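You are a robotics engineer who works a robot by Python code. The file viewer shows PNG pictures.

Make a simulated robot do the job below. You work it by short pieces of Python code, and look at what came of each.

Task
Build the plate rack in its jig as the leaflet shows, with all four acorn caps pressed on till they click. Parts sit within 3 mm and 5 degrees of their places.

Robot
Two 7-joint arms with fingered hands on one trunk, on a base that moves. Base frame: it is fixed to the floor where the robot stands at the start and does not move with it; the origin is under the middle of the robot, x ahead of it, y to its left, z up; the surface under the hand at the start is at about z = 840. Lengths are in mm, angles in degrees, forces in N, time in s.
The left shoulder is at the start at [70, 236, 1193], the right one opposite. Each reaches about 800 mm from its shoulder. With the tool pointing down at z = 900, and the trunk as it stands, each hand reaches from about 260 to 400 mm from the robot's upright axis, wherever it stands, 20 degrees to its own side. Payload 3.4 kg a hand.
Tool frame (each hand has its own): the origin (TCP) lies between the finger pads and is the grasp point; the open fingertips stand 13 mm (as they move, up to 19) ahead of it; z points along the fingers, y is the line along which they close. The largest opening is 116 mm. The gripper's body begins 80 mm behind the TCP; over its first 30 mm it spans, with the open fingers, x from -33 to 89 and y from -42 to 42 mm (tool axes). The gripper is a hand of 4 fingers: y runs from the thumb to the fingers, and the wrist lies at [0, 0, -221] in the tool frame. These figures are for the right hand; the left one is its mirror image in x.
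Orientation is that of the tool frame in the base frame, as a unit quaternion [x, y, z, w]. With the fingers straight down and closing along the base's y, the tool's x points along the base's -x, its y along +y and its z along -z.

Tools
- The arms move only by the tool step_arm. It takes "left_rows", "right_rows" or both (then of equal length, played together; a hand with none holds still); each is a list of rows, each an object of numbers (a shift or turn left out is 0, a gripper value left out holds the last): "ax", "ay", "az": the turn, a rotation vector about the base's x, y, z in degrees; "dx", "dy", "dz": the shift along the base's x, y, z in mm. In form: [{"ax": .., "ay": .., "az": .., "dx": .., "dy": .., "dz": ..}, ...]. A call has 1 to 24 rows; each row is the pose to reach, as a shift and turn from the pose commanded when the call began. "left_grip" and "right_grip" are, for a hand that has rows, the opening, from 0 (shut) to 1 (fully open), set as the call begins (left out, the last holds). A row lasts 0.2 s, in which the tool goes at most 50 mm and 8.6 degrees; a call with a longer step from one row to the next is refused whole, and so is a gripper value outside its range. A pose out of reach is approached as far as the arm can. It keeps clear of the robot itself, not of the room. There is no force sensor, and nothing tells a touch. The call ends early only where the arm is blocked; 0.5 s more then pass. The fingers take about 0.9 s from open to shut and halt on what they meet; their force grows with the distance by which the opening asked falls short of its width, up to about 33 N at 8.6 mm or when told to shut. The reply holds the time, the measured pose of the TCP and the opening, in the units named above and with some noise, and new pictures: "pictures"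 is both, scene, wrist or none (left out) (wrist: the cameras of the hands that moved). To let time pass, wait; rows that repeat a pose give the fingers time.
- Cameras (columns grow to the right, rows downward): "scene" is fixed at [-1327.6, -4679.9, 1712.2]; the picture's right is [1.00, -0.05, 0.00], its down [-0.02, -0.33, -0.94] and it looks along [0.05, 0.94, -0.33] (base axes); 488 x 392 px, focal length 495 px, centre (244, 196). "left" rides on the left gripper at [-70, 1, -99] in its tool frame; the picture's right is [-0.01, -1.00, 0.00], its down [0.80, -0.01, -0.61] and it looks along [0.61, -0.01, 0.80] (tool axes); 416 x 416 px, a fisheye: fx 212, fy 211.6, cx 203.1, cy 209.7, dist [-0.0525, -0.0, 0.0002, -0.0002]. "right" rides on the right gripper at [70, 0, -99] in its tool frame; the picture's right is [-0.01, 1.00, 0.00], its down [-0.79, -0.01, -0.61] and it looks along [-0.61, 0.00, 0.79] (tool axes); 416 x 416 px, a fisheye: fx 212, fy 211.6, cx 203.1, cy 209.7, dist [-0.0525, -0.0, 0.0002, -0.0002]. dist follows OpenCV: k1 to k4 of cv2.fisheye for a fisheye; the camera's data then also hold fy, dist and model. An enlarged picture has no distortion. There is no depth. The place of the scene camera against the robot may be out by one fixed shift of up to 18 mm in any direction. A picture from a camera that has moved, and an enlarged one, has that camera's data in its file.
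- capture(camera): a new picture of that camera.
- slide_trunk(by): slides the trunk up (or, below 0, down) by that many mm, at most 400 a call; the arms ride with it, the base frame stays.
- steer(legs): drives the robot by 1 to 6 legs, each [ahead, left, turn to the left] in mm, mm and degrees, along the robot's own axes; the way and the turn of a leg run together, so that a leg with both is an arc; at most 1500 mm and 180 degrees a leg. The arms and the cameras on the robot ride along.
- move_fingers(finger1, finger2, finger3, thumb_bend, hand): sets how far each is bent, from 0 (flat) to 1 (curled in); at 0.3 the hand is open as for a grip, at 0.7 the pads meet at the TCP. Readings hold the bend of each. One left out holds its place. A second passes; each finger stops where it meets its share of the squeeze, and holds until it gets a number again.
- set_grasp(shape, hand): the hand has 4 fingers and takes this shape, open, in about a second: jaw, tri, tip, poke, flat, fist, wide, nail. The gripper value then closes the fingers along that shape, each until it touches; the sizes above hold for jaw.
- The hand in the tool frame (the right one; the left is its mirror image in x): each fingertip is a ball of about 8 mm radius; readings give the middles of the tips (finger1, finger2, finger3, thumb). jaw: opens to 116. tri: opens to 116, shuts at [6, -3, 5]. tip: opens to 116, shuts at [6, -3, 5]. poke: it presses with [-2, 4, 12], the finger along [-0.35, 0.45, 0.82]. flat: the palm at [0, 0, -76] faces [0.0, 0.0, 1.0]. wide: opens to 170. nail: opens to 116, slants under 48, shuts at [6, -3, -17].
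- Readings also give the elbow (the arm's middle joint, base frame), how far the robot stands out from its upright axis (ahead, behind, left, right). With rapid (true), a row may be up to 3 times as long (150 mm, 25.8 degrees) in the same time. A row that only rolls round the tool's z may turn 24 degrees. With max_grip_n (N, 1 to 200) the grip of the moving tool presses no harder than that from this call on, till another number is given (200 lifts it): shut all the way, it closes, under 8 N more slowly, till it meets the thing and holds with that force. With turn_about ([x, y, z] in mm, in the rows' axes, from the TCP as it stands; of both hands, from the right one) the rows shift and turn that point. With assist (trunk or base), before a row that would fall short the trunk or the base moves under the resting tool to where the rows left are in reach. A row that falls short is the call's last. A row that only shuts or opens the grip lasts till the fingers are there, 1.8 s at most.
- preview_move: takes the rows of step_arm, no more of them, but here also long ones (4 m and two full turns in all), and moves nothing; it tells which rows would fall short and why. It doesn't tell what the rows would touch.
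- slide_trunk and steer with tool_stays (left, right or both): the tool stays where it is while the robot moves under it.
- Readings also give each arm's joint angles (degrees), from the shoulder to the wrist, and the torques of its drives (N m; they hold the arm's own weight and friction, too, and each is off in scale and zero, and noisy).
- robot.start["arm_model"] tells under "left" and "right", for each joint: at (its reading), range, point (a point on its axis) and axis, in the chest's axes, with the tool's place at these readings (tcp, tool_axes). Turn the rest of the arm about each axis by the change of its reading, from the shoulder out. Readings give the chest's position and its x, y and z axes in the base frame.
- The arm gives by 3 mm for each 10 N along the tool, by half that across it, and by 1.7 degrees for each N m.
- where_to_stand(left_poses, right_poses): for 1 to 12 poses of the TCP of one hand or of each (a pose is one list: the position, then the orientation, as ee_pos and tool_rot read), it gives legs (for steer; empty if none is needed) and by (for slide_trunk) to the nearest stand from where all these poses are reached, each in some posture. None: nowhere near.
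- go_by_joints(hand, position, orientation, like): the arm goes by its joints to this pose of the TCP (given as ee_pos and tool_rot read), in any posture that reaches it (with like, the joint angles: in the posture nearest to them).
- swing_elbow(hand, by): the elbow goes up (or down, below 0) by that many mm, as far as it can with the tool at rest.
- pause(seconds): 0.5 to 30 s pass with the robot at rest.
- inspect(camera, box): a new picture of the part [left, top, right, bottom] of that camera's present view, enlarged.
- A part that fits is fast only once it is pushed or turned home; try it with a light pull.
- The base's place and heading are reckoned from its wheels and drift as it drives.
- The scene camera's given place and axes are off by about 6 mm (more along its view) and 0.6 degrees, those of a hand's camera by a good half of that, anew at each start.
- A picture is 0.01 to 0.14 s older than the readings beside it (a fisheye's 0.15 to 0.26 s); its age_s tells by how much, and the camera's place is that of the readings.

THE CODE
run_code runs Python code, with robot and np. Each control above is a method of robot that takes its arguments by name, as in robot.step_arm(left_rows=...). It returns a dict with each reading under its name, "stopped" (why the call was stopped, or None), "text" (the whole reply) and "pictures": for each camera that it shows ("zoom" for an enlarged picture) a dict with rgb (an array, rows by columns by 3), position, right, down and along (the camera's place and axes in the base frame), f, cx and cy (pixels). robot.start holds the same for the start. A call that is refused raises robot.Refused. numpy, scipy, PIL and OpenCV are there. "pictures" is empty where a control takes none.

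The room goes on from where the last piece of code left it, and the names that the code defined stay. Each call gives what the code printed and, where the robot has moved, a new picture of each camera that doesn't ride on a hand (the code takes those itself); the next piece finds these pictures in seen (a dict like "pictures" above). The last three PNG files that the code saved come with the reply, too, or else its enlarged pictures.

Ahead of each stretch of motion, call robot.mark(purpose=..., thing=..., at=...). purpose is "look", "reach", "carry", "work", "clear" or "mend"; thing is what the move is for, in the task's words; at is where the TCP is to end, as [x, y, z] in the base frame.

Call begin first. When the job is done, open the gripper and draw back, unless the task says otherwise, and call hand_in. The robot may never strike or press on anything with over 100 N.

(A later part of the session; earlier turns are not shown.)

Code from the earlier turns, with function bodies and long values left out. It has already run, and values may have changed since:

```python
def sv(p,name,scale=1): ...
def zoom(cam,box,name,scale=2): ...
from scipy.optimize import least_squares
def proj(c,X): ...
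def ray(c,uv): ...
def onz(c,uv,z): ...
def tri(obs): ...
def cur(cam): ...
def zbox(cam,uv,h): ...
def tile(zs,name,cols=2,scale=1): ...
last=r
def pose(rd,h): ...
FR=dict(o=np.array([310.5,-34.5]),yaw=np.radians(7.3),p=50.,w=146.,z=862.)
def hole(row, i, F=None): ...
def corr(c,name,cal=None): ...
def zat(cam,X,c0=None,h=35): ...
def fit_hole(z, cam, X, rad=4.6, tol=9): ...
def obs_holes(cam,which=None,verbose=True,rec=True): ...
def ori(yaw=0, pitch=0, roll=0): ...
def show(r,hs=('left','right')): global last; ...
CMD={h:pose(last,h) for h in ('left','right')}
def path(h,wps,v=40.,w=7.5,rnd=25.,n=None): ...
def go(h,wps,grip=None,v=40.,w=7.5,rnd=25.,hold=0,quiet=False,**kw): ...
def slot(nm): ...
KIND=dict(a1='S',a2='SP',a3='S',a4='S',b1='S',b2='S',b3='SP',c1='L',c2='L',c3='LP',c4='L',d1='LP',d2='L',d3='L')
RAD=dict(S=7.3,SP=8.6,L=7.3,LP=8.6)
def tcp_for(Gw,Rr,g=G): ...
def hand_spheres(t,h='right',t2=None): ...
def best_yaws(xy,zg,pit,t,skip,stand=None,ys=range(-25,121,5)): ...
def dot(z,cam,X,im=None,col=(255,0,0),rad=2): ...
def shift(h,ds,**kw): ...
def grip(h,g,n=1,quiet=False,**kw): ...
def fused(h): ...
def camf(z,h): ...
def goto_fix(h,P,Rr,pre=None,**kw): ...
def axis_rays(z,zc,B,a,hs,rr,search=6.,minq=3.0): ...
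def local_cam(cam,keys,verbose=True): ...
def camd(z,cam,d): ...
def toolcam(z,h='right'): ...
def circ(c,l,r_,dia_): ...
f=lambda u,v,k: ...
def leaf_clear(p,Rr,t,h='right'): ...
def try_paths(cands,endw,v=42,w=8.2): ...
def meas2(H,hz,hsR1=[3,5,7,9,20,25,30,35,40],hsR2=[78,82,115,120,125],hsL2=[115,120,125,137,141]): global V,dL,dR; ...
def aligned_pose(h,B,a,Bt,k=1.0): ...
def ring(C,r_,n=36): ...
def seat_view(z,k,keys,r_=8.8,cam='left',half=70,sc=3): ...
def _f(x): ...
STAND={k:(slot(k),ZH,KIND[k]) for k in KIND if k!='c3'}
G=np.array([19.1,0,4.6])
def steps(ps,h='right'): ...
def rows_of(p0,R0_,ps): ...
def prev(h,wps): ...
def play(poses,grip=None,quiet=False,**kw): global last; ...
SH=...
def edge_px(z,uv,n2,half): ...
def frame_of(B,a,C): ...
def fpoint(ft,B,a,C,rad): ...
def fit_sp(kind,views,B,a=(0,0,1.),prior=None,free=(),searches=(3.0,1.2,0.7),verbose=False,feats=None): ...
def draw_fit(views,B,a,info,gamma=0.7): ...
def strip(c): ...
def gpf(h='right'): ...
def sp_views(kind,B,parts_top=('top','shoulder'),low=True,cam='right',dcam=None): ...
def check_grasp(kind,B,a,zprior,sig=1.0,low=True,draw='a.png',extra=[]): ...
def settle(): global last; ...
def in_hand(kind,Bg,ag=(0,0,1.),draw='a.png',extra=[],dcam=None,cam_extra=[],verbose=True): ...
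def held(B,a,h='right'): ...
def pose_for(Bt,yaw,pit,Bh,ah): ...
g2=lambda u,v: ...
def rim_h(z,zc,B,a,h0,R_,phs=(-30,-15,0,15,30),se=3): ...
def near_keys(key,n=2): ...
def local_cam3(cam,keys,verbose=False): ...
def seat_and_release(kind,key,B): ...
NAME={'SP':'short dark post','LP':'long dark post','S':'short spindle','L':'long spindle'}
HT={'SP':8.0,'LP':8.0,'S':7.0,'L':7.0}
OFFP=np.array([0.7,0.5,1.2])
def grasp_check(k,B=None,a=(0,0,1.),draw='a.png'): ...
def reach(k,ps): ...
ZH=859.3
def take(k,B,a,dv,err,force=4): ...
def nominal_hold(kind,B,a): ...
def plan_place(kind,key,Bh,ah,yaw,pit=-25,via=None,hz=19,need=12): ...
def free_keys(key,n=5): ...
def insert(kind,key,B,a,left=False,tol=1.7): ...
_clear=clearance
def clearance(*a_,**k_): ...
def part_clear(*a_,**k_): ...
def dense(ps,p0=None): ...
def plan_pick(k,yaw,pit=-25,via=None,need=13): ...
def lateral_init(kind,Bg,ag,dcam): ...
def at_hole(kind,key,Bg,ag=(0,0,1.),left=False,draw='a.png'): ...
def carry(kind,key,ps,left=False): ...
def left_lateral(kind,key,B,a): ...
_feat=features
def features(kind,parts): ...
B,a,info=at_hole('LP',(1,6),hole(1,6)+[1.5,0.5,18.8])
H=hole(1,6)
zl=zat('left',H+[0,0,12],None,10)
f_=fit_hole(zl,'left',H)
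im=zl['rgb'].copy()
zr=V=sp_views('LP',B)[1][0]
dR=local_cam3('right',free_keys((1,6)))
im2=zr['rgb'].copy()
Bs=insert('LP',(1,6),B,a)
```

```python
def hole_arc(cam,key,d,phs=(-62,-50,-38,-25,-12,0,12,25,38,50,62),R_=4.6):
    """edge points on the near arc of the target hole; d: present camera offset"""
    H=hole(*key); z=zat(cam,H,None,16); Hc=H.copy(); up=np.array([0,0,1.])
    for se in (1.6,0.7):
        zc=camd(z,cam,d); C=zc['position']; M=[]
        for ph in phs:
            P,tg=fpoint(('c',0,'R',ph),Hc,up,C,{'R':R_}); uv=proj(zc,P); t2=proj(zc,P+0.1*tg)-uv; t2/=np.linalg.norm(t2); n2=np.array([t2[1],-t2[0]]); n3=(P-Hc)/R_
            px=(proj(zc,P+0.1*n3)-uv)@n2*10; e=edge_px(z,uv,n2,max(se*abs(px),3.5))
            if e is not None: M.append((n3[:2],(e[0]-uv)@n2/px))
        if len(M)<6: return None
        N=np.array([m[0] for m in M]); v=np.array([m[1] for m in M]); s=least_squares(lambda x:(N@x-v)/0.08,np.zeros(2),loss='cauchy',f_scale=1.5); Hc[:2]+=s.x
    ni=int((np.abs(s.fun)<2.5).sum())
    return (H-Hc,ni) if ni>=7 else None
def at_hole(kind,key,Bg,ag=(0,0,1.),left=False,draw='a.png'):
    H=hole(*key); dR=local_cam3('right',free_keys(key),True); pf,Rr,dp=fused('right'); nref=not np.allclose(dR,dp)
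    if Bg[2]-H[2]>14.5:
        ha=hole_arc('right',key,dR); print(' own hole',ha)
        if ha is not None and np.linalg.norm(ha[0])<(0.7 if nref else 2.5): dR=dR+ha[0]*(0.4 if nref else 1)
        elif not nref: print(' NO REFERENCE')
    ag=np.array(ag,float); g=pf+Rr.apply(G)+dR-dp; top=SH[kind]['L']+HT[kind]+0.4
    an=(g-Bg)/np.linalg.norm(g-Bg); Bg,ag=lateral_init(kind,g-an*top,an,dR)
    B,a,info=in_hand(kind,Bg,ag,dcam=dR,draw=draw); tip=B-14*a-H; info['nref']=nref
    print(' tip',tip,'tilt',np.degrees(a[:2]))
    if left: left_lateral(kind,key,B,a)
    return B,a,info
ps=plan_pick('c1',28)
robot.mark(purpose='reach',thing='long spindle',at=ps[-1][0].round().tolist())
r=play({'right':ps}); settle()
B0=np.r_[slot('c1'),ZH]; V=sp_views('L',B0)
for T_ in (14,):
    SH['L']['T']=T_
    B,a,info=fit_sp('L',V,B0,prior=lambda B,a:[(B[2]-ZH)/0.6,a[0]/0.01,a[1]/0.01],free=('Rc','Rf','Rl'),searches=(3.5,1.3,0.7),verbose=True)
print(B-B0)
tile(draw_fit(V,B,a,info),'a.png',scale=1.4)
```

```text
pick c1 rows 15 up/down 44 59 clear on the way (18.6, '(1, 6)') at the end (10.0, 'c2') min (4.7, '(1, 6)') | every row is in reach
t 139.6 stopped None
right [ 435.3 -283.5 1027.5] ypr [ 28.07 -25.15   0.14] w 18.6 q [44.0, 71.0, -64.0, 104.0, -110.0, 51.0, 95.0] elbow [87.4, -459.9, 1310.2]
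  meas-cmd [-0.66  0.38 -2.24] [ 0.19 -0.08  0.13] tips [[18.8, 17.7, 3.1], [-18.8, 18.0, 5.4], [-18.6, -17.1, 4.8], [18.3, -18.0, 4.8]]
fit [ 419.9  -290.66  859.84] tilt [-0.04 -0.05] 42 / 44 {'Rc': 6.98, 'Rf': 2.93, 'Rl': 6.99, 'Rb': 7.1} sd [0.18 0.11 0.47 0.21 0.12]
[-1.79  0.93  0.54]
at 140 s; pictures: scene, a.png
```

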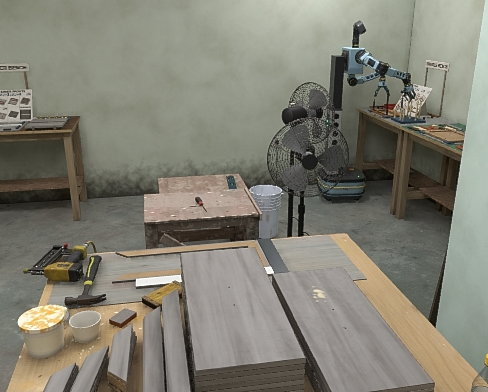

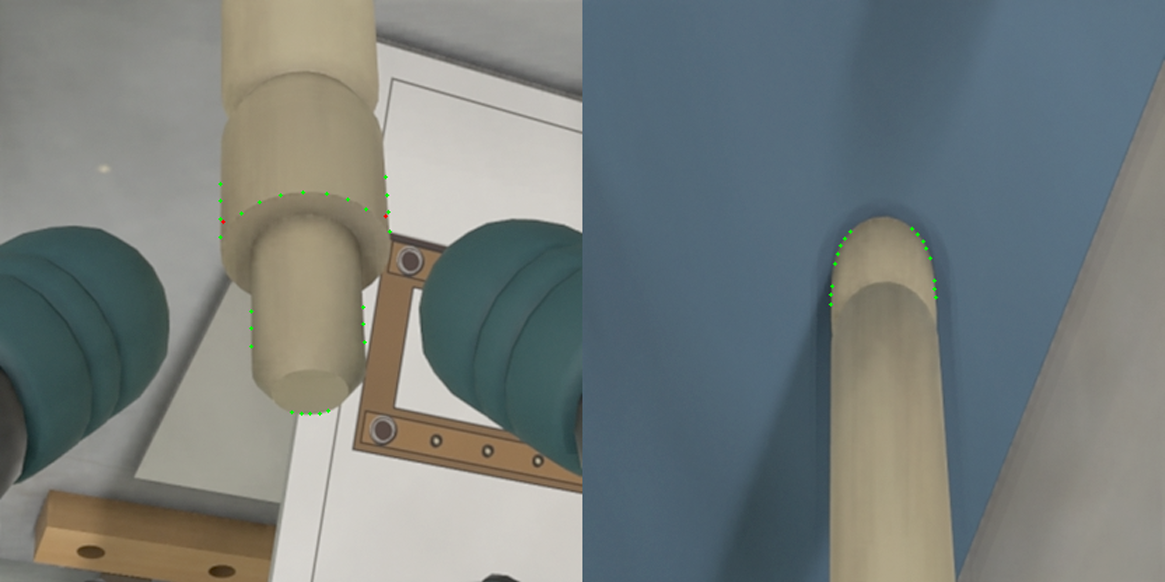

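```python
for k in ('S','L'): SH[k].update(Rt=4.46,Rf=2.95,Rc=7.0,Rl=7.0,T=14.)
RAD.update(S=7.2,L=7.2,SP=9.,LP=9.)
B,a,err,dv,info=grasp_check('c1',B,a,draw=None)
B1,a1_=take('c1',B,a,dv,err)
Bh,ah=nominal_hold('L',B1,a1_)
ps=plan_place('L',(1,5),Bh,ah,27,via=[(368,-215,27),(345,40,27)])
```

```text
fit [ 419.98 -290.6   859.63] tilt [ 0.   -0.04] 42 / 44 {'Rb': 7.0} sd [0.08 0.06 0.21 0.11 0.07]
 to go (away, left, up) [-1.63  0.53  1.84]
t 143.2 stopped None
right [ 433.7 -283.  1053.3] ypr [ 28.07 -25.15   0.14] w 0.0 q [46.0, 73.0, -62.0, 107.0, -108.0, 54.0, 96.0] elbow [84.9, -467.9, 1316.0]
  meas-cmd [-0.58  1.18 -0.28] [ 0.19 -0.08  0.13] tips [[18.6, 11.4, 6.3], [-19.1, 7.7, 4.1], [-19.6, -6.0, 4.0], [18.1, -9.6, 4.7]]
fit [ 422.6  -292.33  882.98] tilt [-0.53  1.18] 33 / 38 {'Rb': 7.0} sd [0.09 0.06 0.25 0.13 0.08]
held: tip height 7.72, away 0.69, left 1.29 low edge pts 10
place (1, 5) rows 14 travel z 913 part (25.5, '(1, 0)') hand (33.8, '(1, 0)') at the hole (16.8, '(1, 6)') (13.6, '(1, 6)') leaflet 147.0 (np.float64(36.2), np.float64(0.4)) | every row is in reach
at 144 s; pictures: scene, a.png
```

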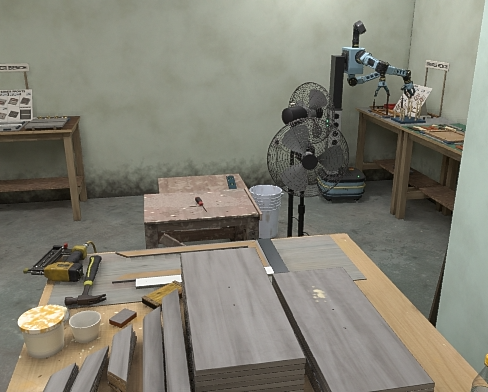

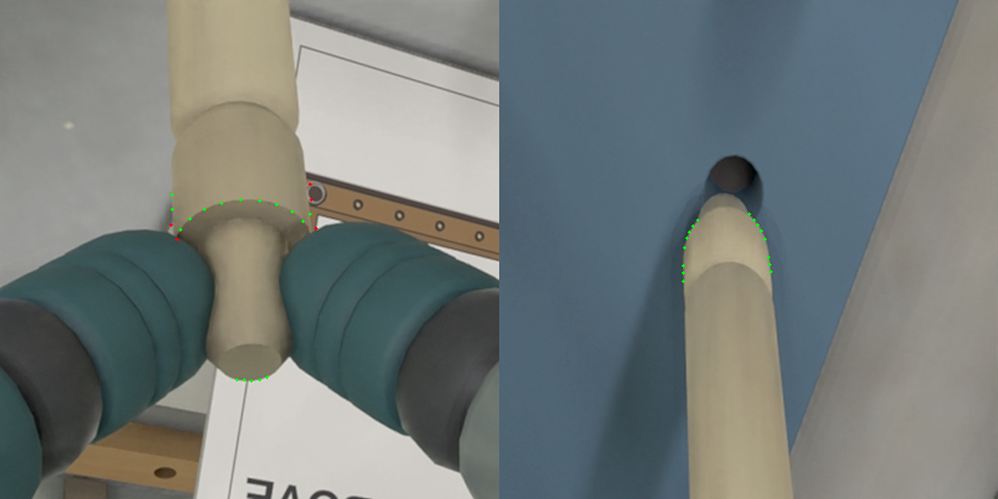

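```python
B,a,info=carry('L',(1,5),ps,False)
```

```text
t 147.6 stopped None
right [ 387.8   73.1 1056.7] ypr [ 26.85 -25.34   0.73] w 0.0 q [53.0, 17.0, -75.0, 103.0, -144.0, 83.0, 141.0] elbow [217.8, -265.4, 1224.1]
  meas-cmd [-1.09  0.39 -1.29] [0.25 0.01 0.17] tips [[18.6, 11.4, 6.3], [-19.1, 7.7, 4.1], [-19.6, -6.0, 4.0], [18.1, -9.6, 4.7]]
right 3 holes, offset [0.12 1.78 0.09] fused [-0.09  0.28 -0.1 ]
 own hole (array([-0.07,  0.1 ,  0.  ]), 11)
fit [375.78  66.53 886.3 ] tilt [-0.47  0.77] 36 / 38 {'Rb': 7.0} sd [0.09 0.06 0.25 0.12 0.08]
held: tip height 8.15, away 0.87, left 1.29 low edge pts 10
 tip [ 1.36 -0.46  4.56] tilt [-0.47  0.77]
at 148 s; pictures: scene, a.png
```

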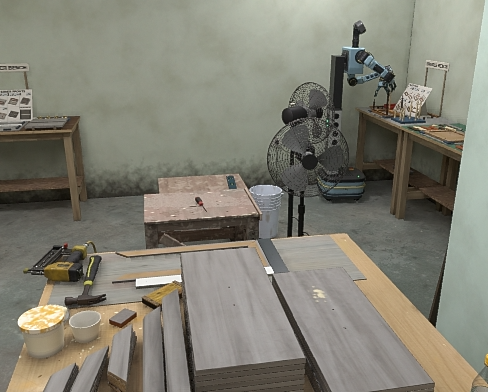

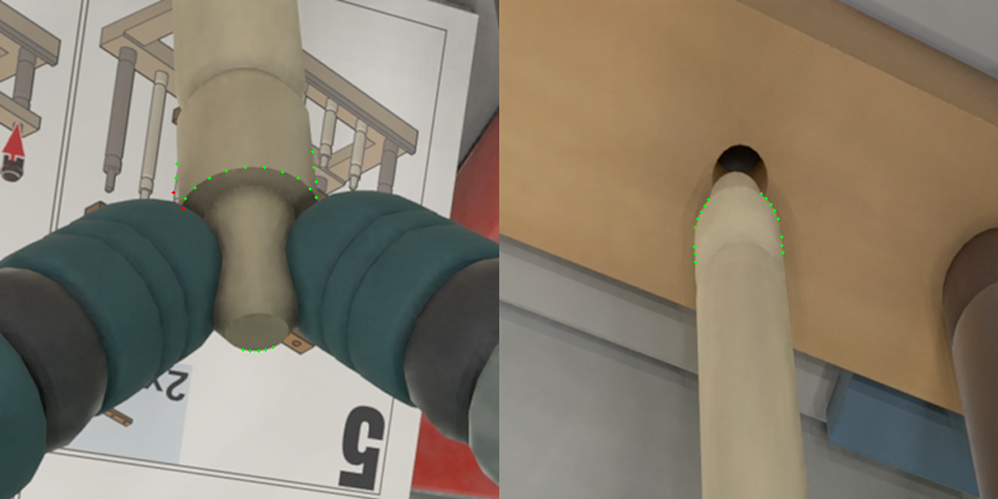

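```python
def insert(kind,key,B,a,left=False,tol=1.7):
    H=hole(*key)
    for it in range(4):
        tip=B-14*a-H; tl=np.degrees(np.hypot(*a[:2]))
        if np.hypot(*tip[:2])<tol and tl<1.5: break
        if np.hypot(*tip[:2])>14 or tip[2]<0.3 or it==3: print('STOP: odd measure'); return None
        p1,R1_=aligned_pose('right',B,a,H+[0,0,17.5]); go('right',[(p1,R1_)],v=6,quiet=True); settle()
        B,a,info=at_hole(kind,key,H+[0,0,17.5],left=left)
        if info['inl']<0.75*info['n'] or info['low']<6: print('STOP: poor fit'); return None
    robot.mark(purpose='work',thing=NAME[kind]+' into its hole',at=(CMD['right'][0]-[0,0,B[2]-H[2]]).round().tolist())
    p,Rr=CMD['right']; p=p-[tip[0],tip[1],0]; d=tip[2]+4.5
    rows=([(p-[0,0,max(0,tip[2]-2.5)],Rr)] if np.hypot(*tip[:2])>0.35 else [])+[(p-[0,0,max(tip[2]-1,d*0.3)],Rr),(p-[0,0,tip[2]+1.5],Rr),(p-[0,0,d],Rr)]
    play({'right':rows},quiet=True); settle()
    B,a,info=at_hole(kind,key,H+[0,0,9.5],left=left); tip=B-14*a-H
    if np.hypot(*tip[:2])>(1.0 if info['nref'] else 3.0) or tip[2]>-2.6 or info['inl']<0.75*info['n']: print('STOP: not in the hole'); return None
    return B
def fetch(k,key,ypick,yplace,via_pick=None,via=None,left=False):
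    global Bh,ah
    kind=KIND[k]; ps=plan_pick(k,ypick,via=via_pick)
    B,a,err,dv,info=reach(k,ps)
    if info['inl']<0.75*info['n'] or np.abs(err).max()>3.5: print('STOP: odd grasp measure'); return None
    B1,a1=take(k,B,a,dv,err); Bh,ah=nominal_hold(kind,B1,a1)
    g=Bh+ah*(SH[kind]['L']+7.5)-G; aw=g@ori(0,-25).inv().apply([1,0,0])
    if abs(aw)>1.8: print('STOP: held off centre',aw); return None
    ps=plan_place(kind,key,Bh,ah,yplace,via=via)
    return carry(kind,key,ps,left)
Bs=insert('L',(1,5),B,a)
if Bs is not None:
    seat_and_release('L',(1,5),Bs)
    out=fetch('c2',(1,4),26,27,via=[(400,-285,27),(362,-200,27),(350,-10,27)])
```

```text
right 3 holes, offset [0.86 0.99 0.47] fused [0.61 0.28 0.35]
fit [374.2   67.06 877.7 ] tilt [-0.4   0.26] 35 / 38 {'Rb': 7.0} sd [0.1  0.07 0.3  0.13 0.08]
held: tip height 8.03, away 0.62, left 1.15 low edge pts 10
 tip [-0.24  0.19 -4.04] tilt [-0.4   0.26]
pick c2 rows 15 up/down 44 59 clear on the way (21.6, '(1, 0)') at the end (12.3, 'd2') min (4.9, 'c2') | every row is in reach
t 156.4 stopped None
right [ 441.7 -332.  1028. ] ypr [ 25.86 -24.81   0.23] w 20.3 q [41.0, 73.0, -59.0, 99.0, -104.0, 50.0, 87.0] elbow [75.3, -465.0, 1314.9]
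  meas-cmd [-1.    1.67 -1.74] [ 0.11  0.26 -0.04] tips [[18.3, 18.3, 5.2], [-19.0, 18.0, 3.2], [-18.9, -18.1, 3.8], [18.6, -18.3, 5.2]]
fit [ 427.58 -339.97  860.21] tilt [-0.03 -0.03] 44 / 44 {'Rb': 7.0} sd [0.09 0.05 0.22 0.11 0.06]
 to go (away, left, up) [-0.52 -0.96  1.07]
t 160.1 stopped None
right [ 442.4 -334.7 1051.9] ypr [ 25.86 -24.81   0.23] w 5.2 q [42.0, 75.0, -58.0, 101.0, -103.0, 53.0, 88.0] elbow [76.7, -470.0, 1324.0]
  meas-cmd [-0.26  0.07 -0.91] [ 0.11  0.26 -0.04] tips [[19.6, 11.9, 4.0], [-18.7, 8.1, 3.9], [-18.4, -4.8, 3.7], [18.2, -11.6, 4.3]]
fit [ 428.4  -341.9   883.35] tilt [ 0.03 -0.35] 36 / 38 {'Rb': 7.0} sd [0.09 0.06 0.24 0.12 0.07]
held: tip height 6.33, away -0.89, left -0.68 low edge pts 10
place (1, 4) rows 14 travel z 913 part (26.8, 'b1') hand (33.0, '(1, 0)') at the hole (18.2, '(1, 5)') (14.3, '(1, 5)') leaflet 145.4 (np.float64(36.4), np.float64(0.6)) | every row is in reach
t 164.4 stopped None
right [ 394.8   28.1 1055.9] ypr [ 26.82 -24.87   0.25] w 5.2 q [51.0, 25.0, -73.0, 108.0, -142.0, 82.0, 138.0] elbow [208.0, -299.6, 1225.5]
  meas-cmd [-0.86  0.44 -0.54] [ 0.27 -0.03 -0.07] tips [[19.6, 11.9, 4.0], [-18.7, 8.1, 3.9], [-18.4, -4.8, 3.7], [18.2, -11.6, 4.3]]
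right 3 holes, offset [0.58 1.23 0.27] fused [ 0.13 -0.26  0.29]
 own hole (array([-0.06, -0.01,  0.  ]), 11)
fit [381.64  19.99 887.36] tilt [-0.17  0.01] 36 / 38 {'Rb': 7.0} sd [0.09 0.06 0.25 0.12 0.07]
held: tip height 6.52, away -1.29, left -0.81 low edge pts 10
 tip [0.95 0.84 5.62] tilt [-0.17  0.01]
at 165 s; pictures: scene, a.png
```

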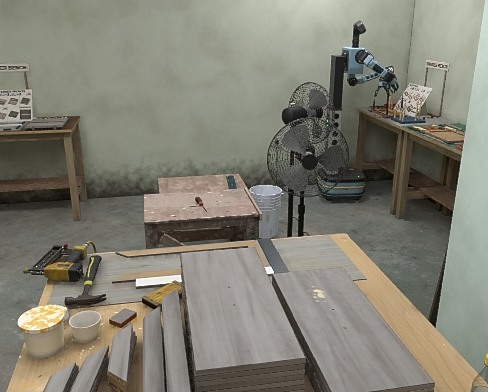

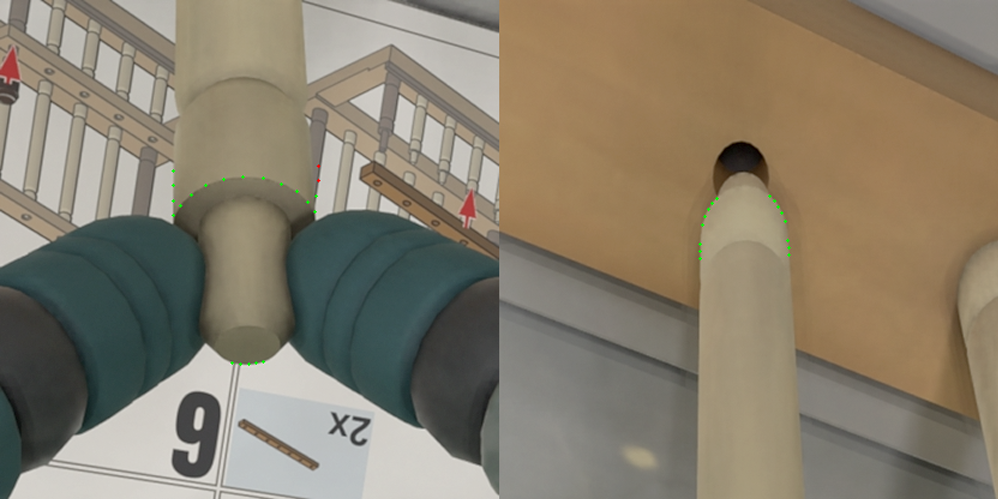

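```python
B,a,info=out
Bs=insert('L',(1,4),B,a)
if Bs is not None: seat_and_release('L',(1,4),Bs)
```

```text
right 3 holes, offset [-0.48 -0.16  0.57] fused [-0.22 -0.01  0.34]
fit [380.62  19.04 875.86] tilt [-0.27 -0.18] 38 / 38 {'Rb': 7.0} sd [0.09 0.06 0.24 0.12 0.07]
held: tip height 6.72, away -1.06, left -0.46 low edge pts 10
 tip [-0.05 -0.06 -5.89] tilt [-0.27 -0.18]
at 169 s; pictures: scene, a.png
```

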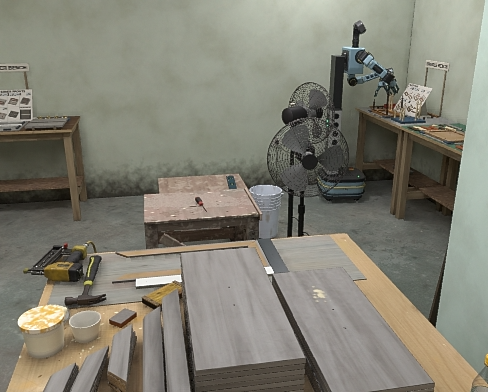

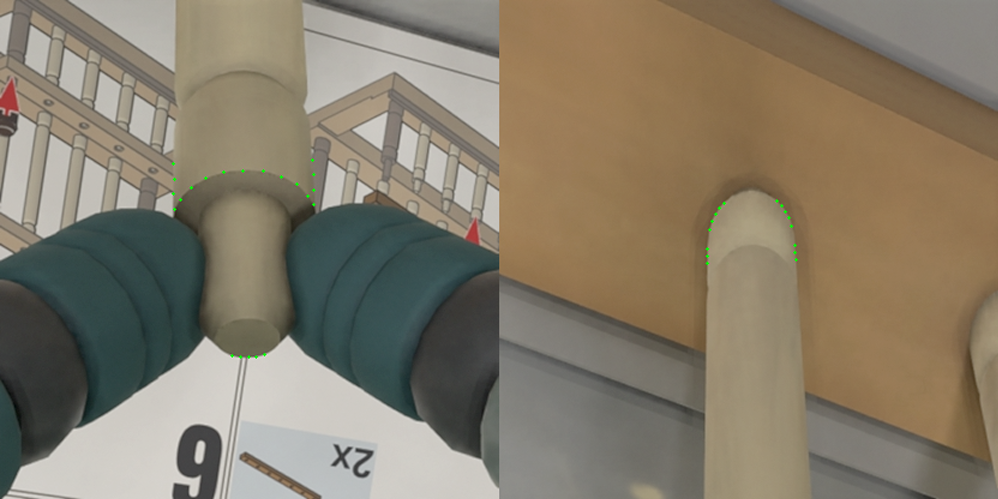

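```python
import inspect as _ins
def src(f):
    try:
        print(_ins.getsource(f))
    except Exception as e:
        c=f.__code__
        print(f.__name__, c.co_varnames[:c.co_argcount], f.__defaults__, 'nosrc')
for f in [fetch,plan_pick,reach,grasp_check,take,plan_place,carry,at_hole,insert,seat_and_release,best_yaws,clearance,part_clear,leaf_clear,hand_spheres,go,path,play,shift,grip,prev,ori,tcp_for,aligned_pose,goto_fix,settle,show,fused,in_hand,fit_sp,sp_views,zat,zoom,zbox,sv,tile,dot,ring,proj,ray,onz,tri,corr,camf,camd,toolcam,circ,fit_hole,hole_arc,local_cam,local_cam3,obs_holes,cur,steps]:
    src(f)
print(STAND)
print({k:(np.round(v[0],1)) for k,v in CMD.items()})
```

```text
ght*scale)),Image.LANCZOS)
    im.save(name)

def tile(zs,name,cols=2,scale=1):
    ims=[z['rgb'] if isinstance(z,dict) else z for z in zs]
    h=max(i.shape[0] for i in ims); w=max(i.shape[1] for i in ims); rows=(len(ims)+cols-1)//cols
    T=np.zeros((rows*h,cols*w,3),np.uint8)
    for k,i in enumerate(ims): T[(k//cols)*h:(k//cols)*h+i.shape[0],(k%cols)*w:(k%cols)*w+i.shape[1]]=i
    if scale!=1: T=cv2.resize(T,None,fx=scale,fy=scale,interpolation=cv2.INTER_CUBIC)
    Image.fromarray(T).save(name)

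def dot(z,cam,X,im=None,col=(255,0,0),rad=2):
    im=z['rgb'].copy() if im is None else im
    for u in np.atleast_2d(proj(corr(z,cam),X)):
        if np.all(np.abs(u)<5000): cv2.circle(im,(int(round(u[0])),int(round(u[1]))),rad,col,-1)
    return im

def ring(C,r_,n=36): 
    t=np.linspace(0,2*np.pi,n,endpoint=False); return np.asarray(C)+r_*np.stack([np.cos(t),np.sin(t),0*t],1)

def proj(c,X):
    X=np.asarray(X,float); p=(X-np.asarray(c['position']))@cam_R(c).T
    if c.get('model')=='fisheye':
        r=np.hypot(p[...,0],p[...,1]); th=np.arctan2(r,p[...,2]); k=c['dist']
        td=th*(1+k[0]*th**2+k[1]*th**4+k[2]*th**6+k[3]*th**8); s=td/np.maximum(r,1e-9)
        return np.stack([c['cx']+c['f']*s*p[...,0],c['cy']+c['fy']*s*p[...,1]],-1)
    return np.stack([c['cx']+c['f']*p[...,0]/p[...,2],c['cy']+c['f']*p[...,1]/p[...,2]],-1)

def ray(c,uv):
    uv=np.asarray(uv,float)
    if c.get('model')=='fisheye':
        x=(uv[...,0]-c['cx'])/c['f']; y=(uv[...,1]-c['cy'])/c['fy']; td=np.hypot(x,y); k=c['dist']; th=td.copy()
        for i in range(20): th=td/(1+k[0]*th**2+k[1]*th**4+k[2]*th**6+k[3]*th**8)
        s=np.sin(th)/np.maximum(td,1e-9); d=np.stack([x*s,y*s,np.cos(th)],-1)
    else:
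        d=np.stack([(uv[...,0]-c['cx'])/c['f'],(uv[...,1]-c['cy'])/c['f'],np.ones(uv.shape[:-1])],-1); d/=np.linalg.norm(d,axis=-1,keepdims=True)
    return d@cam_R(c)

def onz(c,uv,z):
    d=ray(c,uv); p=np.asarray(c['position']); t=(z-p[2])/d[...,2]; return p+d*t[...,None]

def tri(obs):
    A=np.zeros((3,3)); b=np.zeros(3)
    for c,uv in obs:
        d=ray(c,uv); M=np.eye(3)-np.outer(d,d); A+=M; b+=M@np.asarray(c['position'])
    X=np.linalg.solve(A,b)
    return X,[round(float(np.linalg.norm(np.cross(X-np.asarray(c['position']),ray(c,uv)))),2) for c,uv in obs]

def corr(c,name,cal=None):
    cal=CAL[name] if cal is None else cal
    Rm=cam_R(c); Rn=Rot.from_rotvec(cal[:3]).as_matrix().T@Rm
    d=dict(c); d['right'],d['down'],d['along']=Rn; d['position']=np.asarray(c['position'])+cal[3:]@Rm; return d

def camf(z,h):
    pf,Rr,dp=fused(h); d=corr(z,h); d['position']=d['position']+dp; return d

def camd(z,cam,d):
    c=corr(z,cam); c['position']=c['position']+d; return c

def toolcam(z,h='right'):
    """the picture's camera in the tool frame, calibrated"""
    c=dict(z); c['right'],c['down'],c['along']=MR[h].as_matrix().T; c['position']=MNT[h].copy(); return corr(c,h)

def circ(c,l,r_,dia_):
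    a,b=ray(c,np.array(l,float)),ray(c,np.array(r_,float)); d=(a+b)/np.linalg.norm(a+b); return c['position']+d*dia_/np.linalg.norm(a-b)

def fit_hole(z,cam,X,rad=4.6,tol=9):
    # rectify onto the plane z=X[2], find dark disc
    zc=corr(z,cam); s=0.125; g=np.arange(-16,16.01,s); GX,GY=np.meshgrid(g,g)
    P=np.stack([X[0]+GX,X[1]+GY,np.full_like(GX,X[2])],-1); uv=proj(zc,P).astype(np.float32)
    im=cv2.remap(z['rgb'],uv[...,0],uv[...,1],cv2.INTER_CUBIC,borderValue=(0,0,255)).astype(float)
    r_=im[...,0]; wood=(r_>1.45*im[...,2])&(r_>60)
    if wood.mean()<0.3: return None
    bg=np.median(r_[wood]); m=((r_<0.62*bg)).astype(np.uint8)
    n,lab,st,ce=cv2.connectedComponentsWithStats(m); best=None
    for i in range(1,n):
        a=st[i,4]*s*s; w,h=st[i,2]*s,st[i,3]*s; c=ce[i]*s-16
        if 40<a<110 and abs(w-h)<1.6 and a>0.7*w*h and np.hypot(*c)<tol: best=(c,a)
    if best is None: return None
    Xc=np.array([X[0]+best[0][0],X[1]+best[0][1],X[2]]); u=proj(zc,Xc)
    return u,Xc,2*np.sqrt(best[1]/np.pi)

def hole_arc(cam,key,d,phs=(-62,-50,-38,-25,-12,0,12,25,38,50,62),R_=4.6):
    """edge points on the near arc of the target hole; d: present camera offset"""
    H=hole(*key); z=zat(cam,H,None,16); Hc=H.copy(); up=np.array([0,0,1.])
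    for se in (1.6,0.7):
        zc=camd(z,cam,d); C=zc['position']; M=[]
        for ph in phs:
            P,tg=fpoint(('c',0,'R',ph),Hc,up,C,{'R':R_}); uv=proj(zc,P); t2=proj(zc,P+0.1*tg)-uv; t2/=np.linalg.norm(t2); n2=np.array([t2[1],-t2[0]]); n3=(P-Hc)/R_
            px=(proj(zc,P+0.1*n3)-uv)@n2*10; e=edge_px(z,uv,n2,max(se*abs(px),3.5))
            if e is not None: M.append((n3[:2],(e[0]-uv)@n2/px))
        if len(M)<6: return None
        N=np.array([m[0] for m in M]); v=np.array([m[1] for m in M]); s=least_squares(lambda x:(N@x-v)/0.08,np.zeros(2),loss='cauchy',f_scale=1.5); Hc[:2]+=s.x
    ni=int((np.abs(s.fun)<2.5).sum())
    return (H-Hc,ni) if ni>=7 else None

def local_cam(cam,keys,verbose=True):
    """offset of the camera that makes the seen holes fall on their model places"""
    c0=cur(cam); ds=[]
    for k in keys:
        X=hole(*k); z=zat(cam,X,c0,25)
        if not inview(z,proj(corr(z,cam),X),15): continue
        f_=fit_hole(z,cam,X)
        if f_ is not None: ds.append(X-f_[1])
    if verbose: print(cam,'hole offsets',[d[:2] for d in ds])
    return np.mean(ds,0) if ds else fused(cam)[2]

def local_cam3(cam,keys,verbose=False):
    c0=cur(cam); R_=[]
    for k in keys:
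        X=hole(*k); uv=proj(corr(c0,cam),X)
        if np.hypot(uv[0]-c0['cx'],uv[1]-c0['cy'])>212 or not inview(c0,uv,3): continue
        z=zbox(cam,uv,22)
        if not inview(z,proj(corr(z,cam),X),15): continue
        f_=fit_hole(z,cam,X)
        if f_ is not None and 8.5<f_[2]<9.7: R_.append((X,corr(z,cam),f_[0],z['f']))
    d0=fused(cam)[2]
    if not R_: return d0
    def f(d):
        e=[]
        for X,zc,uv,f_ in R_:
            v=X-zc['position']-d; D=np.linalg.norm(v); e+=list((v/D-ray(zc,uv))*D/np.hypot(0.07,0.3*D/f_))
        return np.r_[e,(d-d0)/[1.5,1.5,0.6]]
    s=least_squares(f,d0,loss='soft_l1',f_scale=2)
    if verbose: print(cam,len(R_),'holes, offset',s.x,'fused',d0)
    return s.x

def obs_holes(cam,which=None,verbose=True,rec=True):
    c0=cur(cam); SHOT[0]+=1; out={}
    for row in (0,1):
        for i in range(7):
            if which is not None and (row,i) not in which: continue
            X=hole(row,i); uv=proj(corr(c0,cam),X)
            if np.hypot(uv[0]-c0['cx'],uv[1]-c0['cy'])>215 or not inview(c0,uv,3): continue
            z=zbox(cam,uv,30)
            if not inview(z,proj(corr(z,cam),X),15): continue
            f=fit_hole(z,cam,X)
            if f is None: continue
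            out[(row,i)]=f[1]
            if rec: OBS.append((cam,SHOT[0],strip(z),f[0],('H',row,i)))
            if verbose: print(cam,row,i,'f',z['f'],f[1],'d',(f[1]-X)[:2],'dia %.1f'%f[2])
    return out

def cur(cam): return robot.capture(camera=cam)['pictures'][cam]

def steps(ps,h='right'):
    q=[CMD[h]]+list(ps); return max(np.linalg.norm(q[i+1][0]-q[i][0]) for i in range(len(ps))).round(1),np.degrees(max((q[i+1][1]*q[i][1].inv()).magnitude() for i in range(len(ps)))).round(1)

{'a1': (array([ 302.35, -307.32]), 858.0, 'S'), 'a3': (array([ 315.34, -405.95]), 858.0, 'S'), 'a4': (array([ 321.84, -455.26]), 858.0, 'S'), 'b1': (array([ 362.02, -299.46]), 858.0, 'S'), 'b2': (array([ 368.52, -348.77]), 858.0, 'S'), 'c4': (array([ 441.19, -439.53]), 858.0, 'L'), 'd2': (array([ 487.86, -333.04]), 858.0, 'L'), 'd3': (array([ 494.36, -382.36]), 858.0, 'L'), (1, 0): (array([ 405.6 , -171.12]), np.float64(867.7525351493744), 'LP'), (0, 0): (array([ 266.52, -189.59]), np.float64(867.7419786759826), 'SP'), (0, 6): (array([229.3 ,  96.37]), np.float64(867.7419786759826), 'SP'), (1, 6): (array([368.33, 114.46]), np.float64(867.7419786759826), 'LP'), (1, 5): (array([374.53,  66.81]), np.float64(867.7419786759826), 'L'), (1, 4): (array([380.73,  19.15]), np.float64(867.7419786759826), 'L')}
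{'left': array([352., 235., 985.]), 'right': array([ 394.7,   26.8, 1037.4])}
at 169 s; pictures: none, as the robot has not moved
```

```python
for k in ['c4','d2','d3']:
    print(k,[(y,c) for y,c in best_yaws(slot(k),ZH+157.5,-25,17.8,[k],None,ys=range(-10,61,5))], 'leaf',[leaf_clear(tcp_for(np.r_[slot(k),ZH+157.5],ori(y,-25)),ori(y,-25),17.8) for y in (0,15,30,45)])
print((1,3),best_yaws(hole(1,3)[:2],FR['z']+157.5,-25,17.8,[],None,ys=range(-10,61,5)))
print(pose(last,'right'), last['right_joint angles'])
```

```text
c4 [(-10, 35.1), (-5, 33.5), (0, 32.0), (5, 30.5), (10, 29.2), (15, 28.4), (20, 28.2), (25, 28.5), (30, 29.3), (35, 30.7), (40, 31.8), (45, 32.6), (50, 32.4), (55, 31.7), (60, 30.4)] leaf [143.9, 143.9, 142.0, 142.4]
d2 [(-10, 17.4), (-5, 15.6), (0, 14.1), (5, 12.8), (10, 11.5), (15, 10.6), (20, 10.2), (25, 10.1), (30, 10.6), (35, 11.4), (40, 12.5), (45, 13.9), (50, 15.7), (55, 17.7), (60, 19.9)] leaf [91.8, 91.7, 89.9, 90.3]
d3 [(-10, 10.1), (-5, 10.2), (0, 10.6), (5, 11.5), (10, 12.8), (15, 14.1), (20, 15.6), (25, 17.4), (30, 19.2), (35, 17.3), (40, 14.7), (45, 12.4), (50, 9.8), (55, 7.6), (60, 5.9)] leaf [91.7, 91.7, 89.8, 90.2]
(1, 3) [(-10, 8.0), (-5, 8.1), (0, 8.6), (5, 9.5), (10, 10.8), (15, 12.2), (20, 13.8), (25, 15.6), (30, 17.5), (35, 15.6), (40, 13.0), (45, 10.7), (50, 8.0), (55, 5.7), (60, 4.0)]
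(array([ 394.4,   26.1, 1037.3]), Rotation.from_matrix(array([[-0.81, -0.45,  0.37],
                            [-0.41,  0.89,  0.19],
                            [-0.42,  0.  , -0.91]]))) [49.6, 24.8, -73.9, 106.2, -143.9, 79.5, 137.7]
at 169 s; pictures: none, as the robot has not moved
```

```python
out=fetch('d3',(1,3),27,27,via=[(400,-285,27),(362,-200,27),(355,-60,27)])
```

```text
pick d3 rows 15 up/down 44 44 clear on the way (21.7, '(1, 0)') at the end (17.7, 'd2') min (4.9, 'd3') | every row is in reach
t 172.8 stopped None
right [ 508.5 -375.5 1027.5] ypr [ 26.82 -24.87   0.25] w 21.2 q [46.0, 60.0, -54.0, 74.0, -100.0, 58.0, 69.0] elbow [125.0, -437.5, 1288.9]
  meas-cmd [-0.25 -0.62 -2.24] [ 0.14  0.22 -0.07] tips [[18.9, 18.5, 5.5], [-18.6, 17.0, 4.2], [-18.5, -17.8, 5.4], [18.3, -17.6, 4.2]]
fit [ 493.49 -382.6   859.58] tilt [0.02 0.07] 43 / 44 {'Rb': 7.0} sd [0.08 0.06 0.22 0.11 0.07]
 to go (away, left, up) [-1.51  0.26  1.28]
t 176.7 stopped None
right [ 506.1 -376.1 1052.2] ypr [ 26.82 -24.87   0.25] w 4.9 q [48.0, 62.0, -53.0, 78.0, -99.0, 60.0, 70.0] elbow [119.8, -441.7, 1298.5]
  meas-cmd [-1.19 -0.77 -0.82] [ 0.14  0.22 -0.07] tips [[19.2, 8.7, 3.8], [-19.2, 6.9, 3.8], [-19.2, -5.2, 4.8], [18.3, -12.1, 3.8]]
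fit [ 492.47 -385.22  882.63] tilt [ 0.04 -0.22] 38 / 38 {'Rb': 7.0} sd [0.09 0.05 0.23 0.12 0.07]
held: tip height 6.66, away -1.22, left -2.19 low edge pts 10
place (1, 3) rows 15 travel z 913 part (16.6, 'd2') hand (33.5, '(1, 0)') at the hole (17.0, '(1, 4)') (13.2, '(1, 4)') leaflet 110.2 (np.float64(35.5), np.float64(0.1)) | every row is in reach
t 181.3 stopped None
right [ 402.2  -19.4 1055.8] ypr [ 26.82 -24.87   0.25] w 4.8 q [49.0, 33.0, -70.0, 112.0, -140.0, 80.0, 134.0] elbow [190.5, -338.1, 1229.1]
  meas-cmd [ 0.74 -0.89 -0.99] [ 0.23  0.04 -0.07] tips [[19.2, 8.7, 3.8], [-19.2, 6.9, 3.8], [-19.2, -5.2, 4.8], [18.3, -12.1, 3.8]]
right 2 holes, offset [-0.77  1.38 -0.13] fused [ 0.13  0.29 -0.01]
 own hole (array([-0.  , -0.16,  0.  ]), 11)
fit [388.42 -28.91 886.87] tilt [-0.26  0.12] 36 / 38 {'Rb': 7.0} sd [0.09 0.06 0.25 0.12 0.07]
held: tip height 6.92, away -2.00, left -2.35 low edge pts 10
 tip [ 1.55 -0.43  5.13] tilt [-0.26  0.12]
at 182 s; pictures: scene, a.png
```

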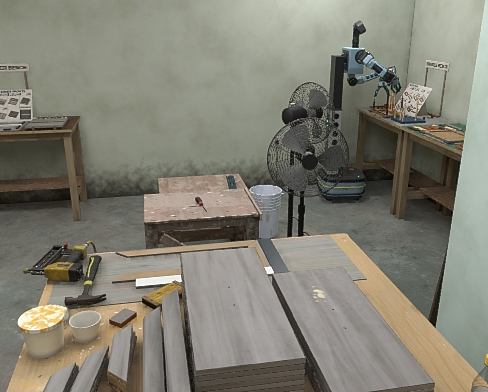

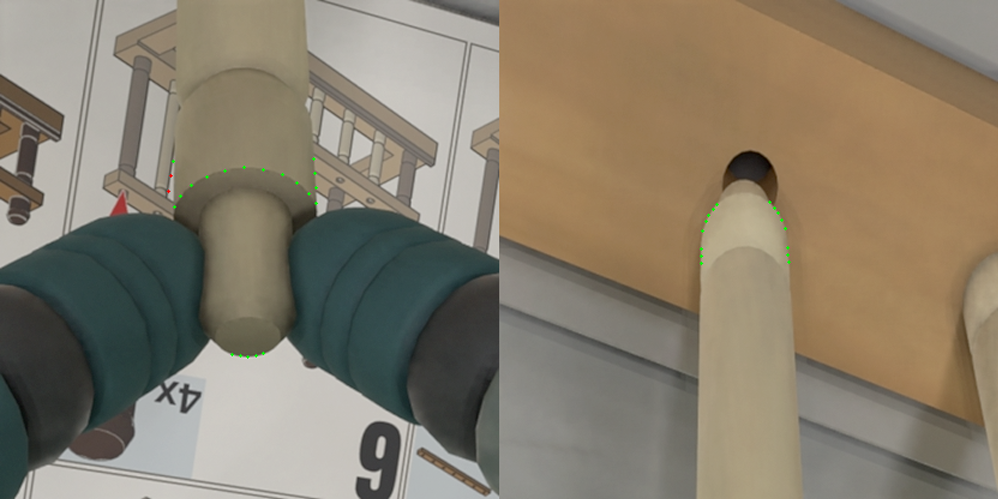

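```python
B,a,info=out
Bs=insert('L',(1,3),B,a)
if Bs is not None: seat_and_release('L',(1,3),Bs)
```

```text
right 2 holes, offset [-0.61  0.38 -0.64] fused [-0.57  0.54 -0.56]
fit [386.65 -28.35 877.4 ] tilt [-0.51  0.15] 36 / 38 {'Rb': 7.0} sd [0.09 0.06 0.24 0.12 0.07]
held: tip height 6.89, away -1.92, left -2.40 low edge pts 10
 tip [-0.17  0.13 -4.35] tilt [-0.51  0.15]
at 186 s; pictures: scene, a.png
```

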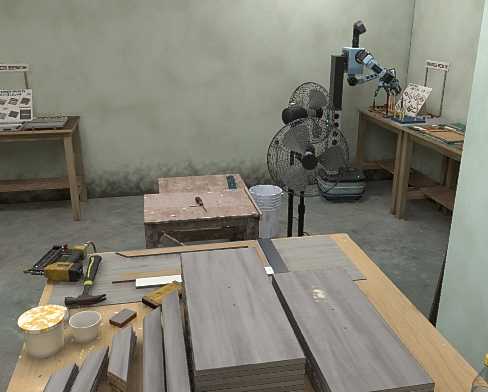

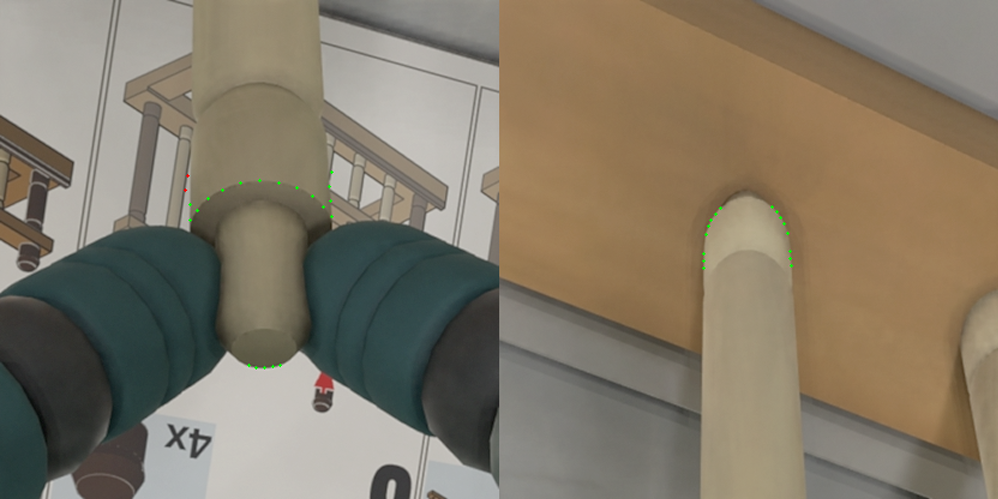

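```python
def st_with(*ks):
    s=dict(STAND)
    for k,kind in ks: s[k]=(hole(*k)[:2],FR['z'],kind)
    return s
ys=range(-15,71,5)
print('A (1,2) first',best_yaws(hole(1,2)[:2],FR['z']+157.5,-25,17.8,[],None,ys=ys))
print('A (1,1) last',best_yaws(hole(1,1)[:2],FR['z']+157.5,-25,17.8,[],st_with(((1,2),'L')),ys=ys))
print('B (1,1) first',best_yaws(hole(1,1)[:2],FR['z']+157.5,-25,17.8,[],None,ys=ys))
print('B (1,2) last',best_yaws(hole(1,2)[:2],FR['z']+157.5,-25,17.8,[],st_with(((1,1),'L')),ys=ys))
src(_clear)
```

```text
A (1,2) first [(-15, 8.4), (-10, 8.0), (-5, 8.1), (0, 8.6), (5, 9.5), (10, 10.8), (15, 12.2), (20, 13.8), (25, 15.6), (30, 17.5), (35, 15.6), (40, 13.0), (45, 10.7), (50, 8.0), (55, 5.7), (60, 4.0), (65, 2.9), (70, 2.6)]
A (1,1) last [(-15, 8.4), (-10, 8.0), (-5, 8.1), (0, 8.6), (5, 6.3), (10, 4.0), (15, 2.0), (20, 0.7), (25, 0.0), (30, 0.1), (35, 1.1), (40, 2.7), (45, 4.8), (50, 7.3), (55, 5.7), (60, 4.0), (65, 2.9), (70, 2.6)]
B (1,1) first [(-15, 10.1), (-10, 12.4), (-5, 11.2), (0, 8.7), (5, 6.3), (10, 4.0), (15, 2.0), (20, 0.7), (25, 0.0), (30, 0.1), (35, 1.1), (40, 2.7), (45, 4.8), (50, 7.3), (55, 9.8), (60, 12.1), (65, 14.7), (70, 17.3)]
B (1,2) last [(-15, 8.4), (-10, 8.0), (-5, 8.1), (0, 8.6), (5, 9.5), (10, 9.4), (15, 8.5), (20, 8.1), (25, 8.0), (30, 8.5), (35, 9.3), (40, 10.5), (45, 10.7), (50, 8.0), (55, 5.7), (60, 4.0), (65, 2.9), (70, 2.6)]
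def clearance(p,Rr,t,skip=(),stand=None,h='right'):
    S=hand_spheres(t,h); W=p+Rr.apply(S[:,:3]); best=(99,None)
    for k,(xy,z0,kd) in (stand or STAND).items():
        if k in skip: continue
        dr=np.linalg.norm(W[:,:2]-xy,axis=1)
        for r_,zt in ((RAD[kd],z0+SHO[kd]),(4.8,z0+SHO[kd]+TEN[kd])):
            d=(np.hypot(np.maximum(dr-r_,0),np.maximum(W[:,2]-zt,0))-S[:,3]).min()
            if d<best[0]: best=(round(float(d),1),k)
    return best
at 186 s; pictures: none, as the robot has not moved
```

```python
OFFP_old=OFFP.copy(); print(OFFP)
out=fetch('c4',(1,2),27,27,via=[(410,-300,27),(362,-205,27),(358,-110,27)])
```

```text
[0.7 0.5 1.2]
pick c4 rows 15 up/down 44 44 clear on the way (13.8, '(1, 0)') at the end (66.4, 'd2') min (4.9, 'c4') | every row is in reach
t 189.4 stopped None
right [ 455.6 -433.8 1027.3] ypr [ 26.8  -24.89   0.37] w 21.7 q [39.0, 73.0, -53.0, 80.0, -89.0, 52.0, 61.0] elbow [77.8, -464.2, 1313.3]
  meas-cmd [ 0.02 -1.75 -2.44] [ 0.25  0.24 -0.05] tips [[18.9, 17.6, 4.8], [-18.9, 17.7, 5.1], [-18.6, -17.9, 5.8], [17.8, -18.2, 4.4]]
fit [ 440.62 -440.62  859.72] tilt [-0.05 -0.04] 44 / 44 {'Rb': 7.0} sd [0.08 0.06 0.21 0.11 0.07]
 to go (away, left, up) [-0.39  0.29  2.8 ]
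t 193.8 stopped None
right [ 456.1 -432.7 1053.1] ypr [ 26.83 -24.98   0.22] w 5.4 q [40.0, 75.0, -52.0, 83.0, -89.0, 55.0, 63.0] elbow [71.8, -469.1, 1323.6]
  meas-cmd [ 1.   -0.73 -1.44] [ 0.17  0.11 -0.08] tips [[19.2, 9.8, 4.3], [-18.9, 6.0, 4.7], [-18.3, -6.0, 4.7], [18.7, -11.2, 3.4]]
fit [ 441.64 -443.56  882.66] tilt [0.49 0.99] 32 / 37 {'Rb': 7.0} sd [0.1  0.07 0.24 0.13 0.08]
held: tip height 8.00, away 0.55, left -1.08 low edge pts 8
place (1, 2) rows 14 travel z 913 part (28.2, 'b1') hand (35.4, '(1, 0)') at the hole (19.5, '(1, 3)') (15.5, '(1, 3)') leaflet 148.0 (np.float64(36.7), np.float64(0.2)) | every row is in reach
t 198.5 stopped None
right [ 406.5  -69.3 1058.1] ypr [ 26.78 -25.7    0.67] w 5.0 q [46.0, 43.0, -66.0, 116.0, -136.0, 75.0, 129.0] elbow [169.9, -377.1, 1242.6]
  meas-cmd [ 0.07 -1.18 -0.28] [0.23 0.2  0.07] tips [[19.9, 10.2, 4.1], [-18.9, 6.0, 4.7], [-18.3, -6.0, 4.7], [18.7, -11.2, 3.4]]
right 1 holes, offset [ 0.1  -0.81  0.08] fused [-0.01 -0.19  0.07]
 own hole (array([-0.05, -0.06,  0.  ]), 11)
fit [394.64 -77.42 887.78] tilt [-0.17 -0.11] 38 / 38 {'Rb': 7.0} sd [0.09 0.06 0.23 0.12 0.07]
held: tip height 7.93, away 0.47, left -1.45 low edge pts 10
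 tip [ 1.55 -1.22  6.03] tilt [-0.17 -0.11]
at 199 s; pictures: scene, a.png
```

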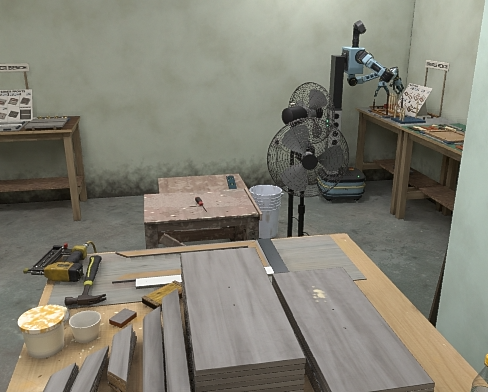

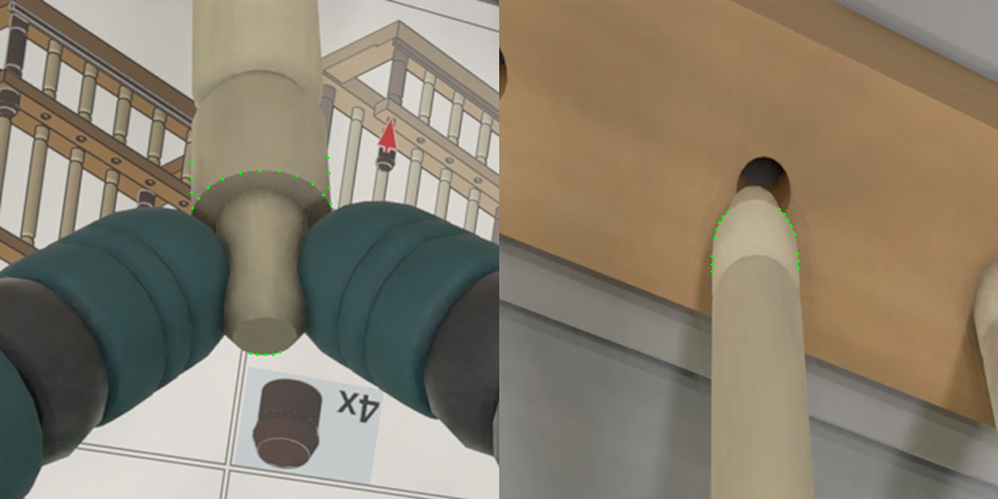

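```python
B,a,info=out
Bs=insert('L',(1,2),B,a,tol=2.1)
if Bs is not None: seat_and_release('L',(1,2),Bs)
```

```text
right 1 holes, offset [-0.68 -0.35  0.14] fused [-0.11 -0.24  0.17]
fit [393.   -75.91 876.1 ] tilt [-0.4   0.28] 38 / 38 {'Rb': 7.0} sd [0.09 0.06 0.24 0.12 0.07]
held: tip height 7.99, away 0.55, left -1.49 low edge pts 10
 tip [-0.04  0.19 -5.64] tilt [-0.4   0.28]
at 203 s; pictures: scene, a.png
```

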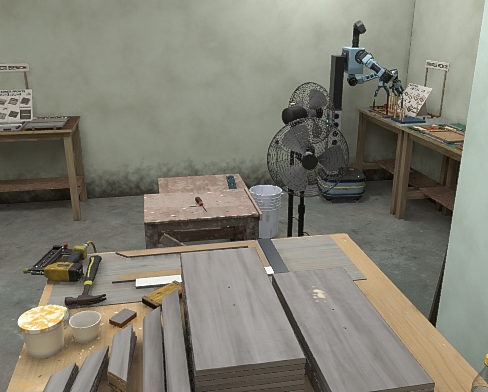

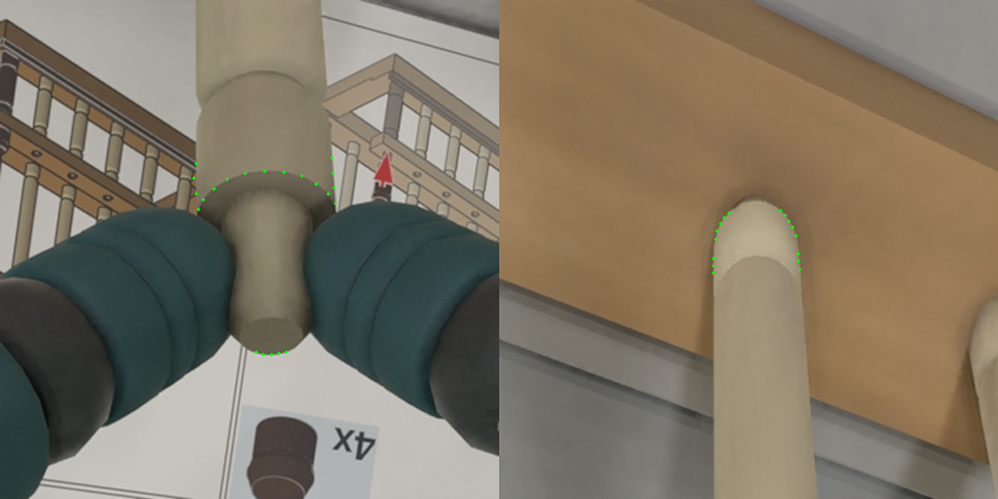

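```python
out=fetch('d2',(1,1),12,-1,via=[(410,-262,8),(365,-205,2),(365,-150,-1)])
```

```text
pick d2 rows 11 up/down 44 44 clear on the way (19.9, '(1, 0)') at the end (99, 'None') min (4.7, 'd2') | every row is in reach
t 206.1 stopped None
right [ 503.8 -329.3 1028.6] ypr [ 12.05 -24.88   0.28] w 21.3 q [44.0, 60.0, -55.0, 87.0, -116.0, 58.0, 101.0] elbow [120.8, -433.9, 1281.7]
  meas-cmd [ 0.21  0.05 -1.14] [0.23 0.17 0.17] tips [[18.6, 18.2, 5.2], [-18.9, 16.9, 3.9], [-19.6, -17.7, 3.8], [18.2, -18.2, 4.3]]
fit [ 488.   -333.45  859.98] tilt [ 0.1 -0. ] 44 / 44 {'Rb': 7.0} sd [0.09 0.04 0.22 0.12 0.04]
 to go (away, left, up) [-0.84 -0.3   0.62]
t 210.0 stopped None
right [ 502.5 -329.5 1052.1] ypr [ 12.18 -25.1    0.23] w 3.6 q [45.0, 62.0, -54.0, 90.0, -115.0, 60.0, 102.0] elbow [119.5, -442.4, 1290.9]
  meas-cmd [-0.34  0.32 -0.26] [ 0.22 -0.06  0.27] tips [[19.2, 9.8, 4.0], [-19.3, 5.7, 4.8], [-18.8, -6.5, 5.1], [17.9, -10.2, 4.5]]
fit [ 486.43 -334.86  881.86] tilt [-0.08  0.62] 38 / 38 {'Rb': 7.0} sd [0.1  0.04 0.24 0.13 0.05]
held: tip height 7.51, away -0.70, left -0.51 low edge pts 10
place (1, 1) rows 11 travel z 913 part (22.1, '(1, 0)') hand (29.5, '(1, 0)') at the hole (11.9, '(1, 0)') (8.3, '(1, 2)') leaflet 111.6 (np.float64(35.7), np.float64(3.0)) | every row is in reach
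t 214.0 stopped None
right [ 414.6 -122.5 1056.1] ypr [ -0.99 -25.07   0.22] w 3.6 q [44.0, 44.0, -63.0, 117.0, -144.0, 85.0, 154.0] elbow [157.5, -385.1, 1237.7]
  meas-cmd [-1.48  0.66 -1.63] [-0.05  0.09  0.1 ] tips [[19.2, 9.8, 4.0], [-19.3, 5.7, 4.8], [-18.8, -6.5, 5.1], [17.9, -10.2, 4.5]]
 own hole (array([-0.09,  0.68,  0.  ]), 10)
fit [ 398.32 -126.12  886.66] tilt [0.17 1.  ] 38 / 38 {'Rb': 7.0} sd [0.1  0.04 0.23 0.13 0.03]
held: tip height 7.36, away -0.33, left -0.46 low edge pts 10
 tip [-1.07 -2.54  4.92] tilt [0.17 1.  ]
at 214 s; pictures: scene, a.png
```

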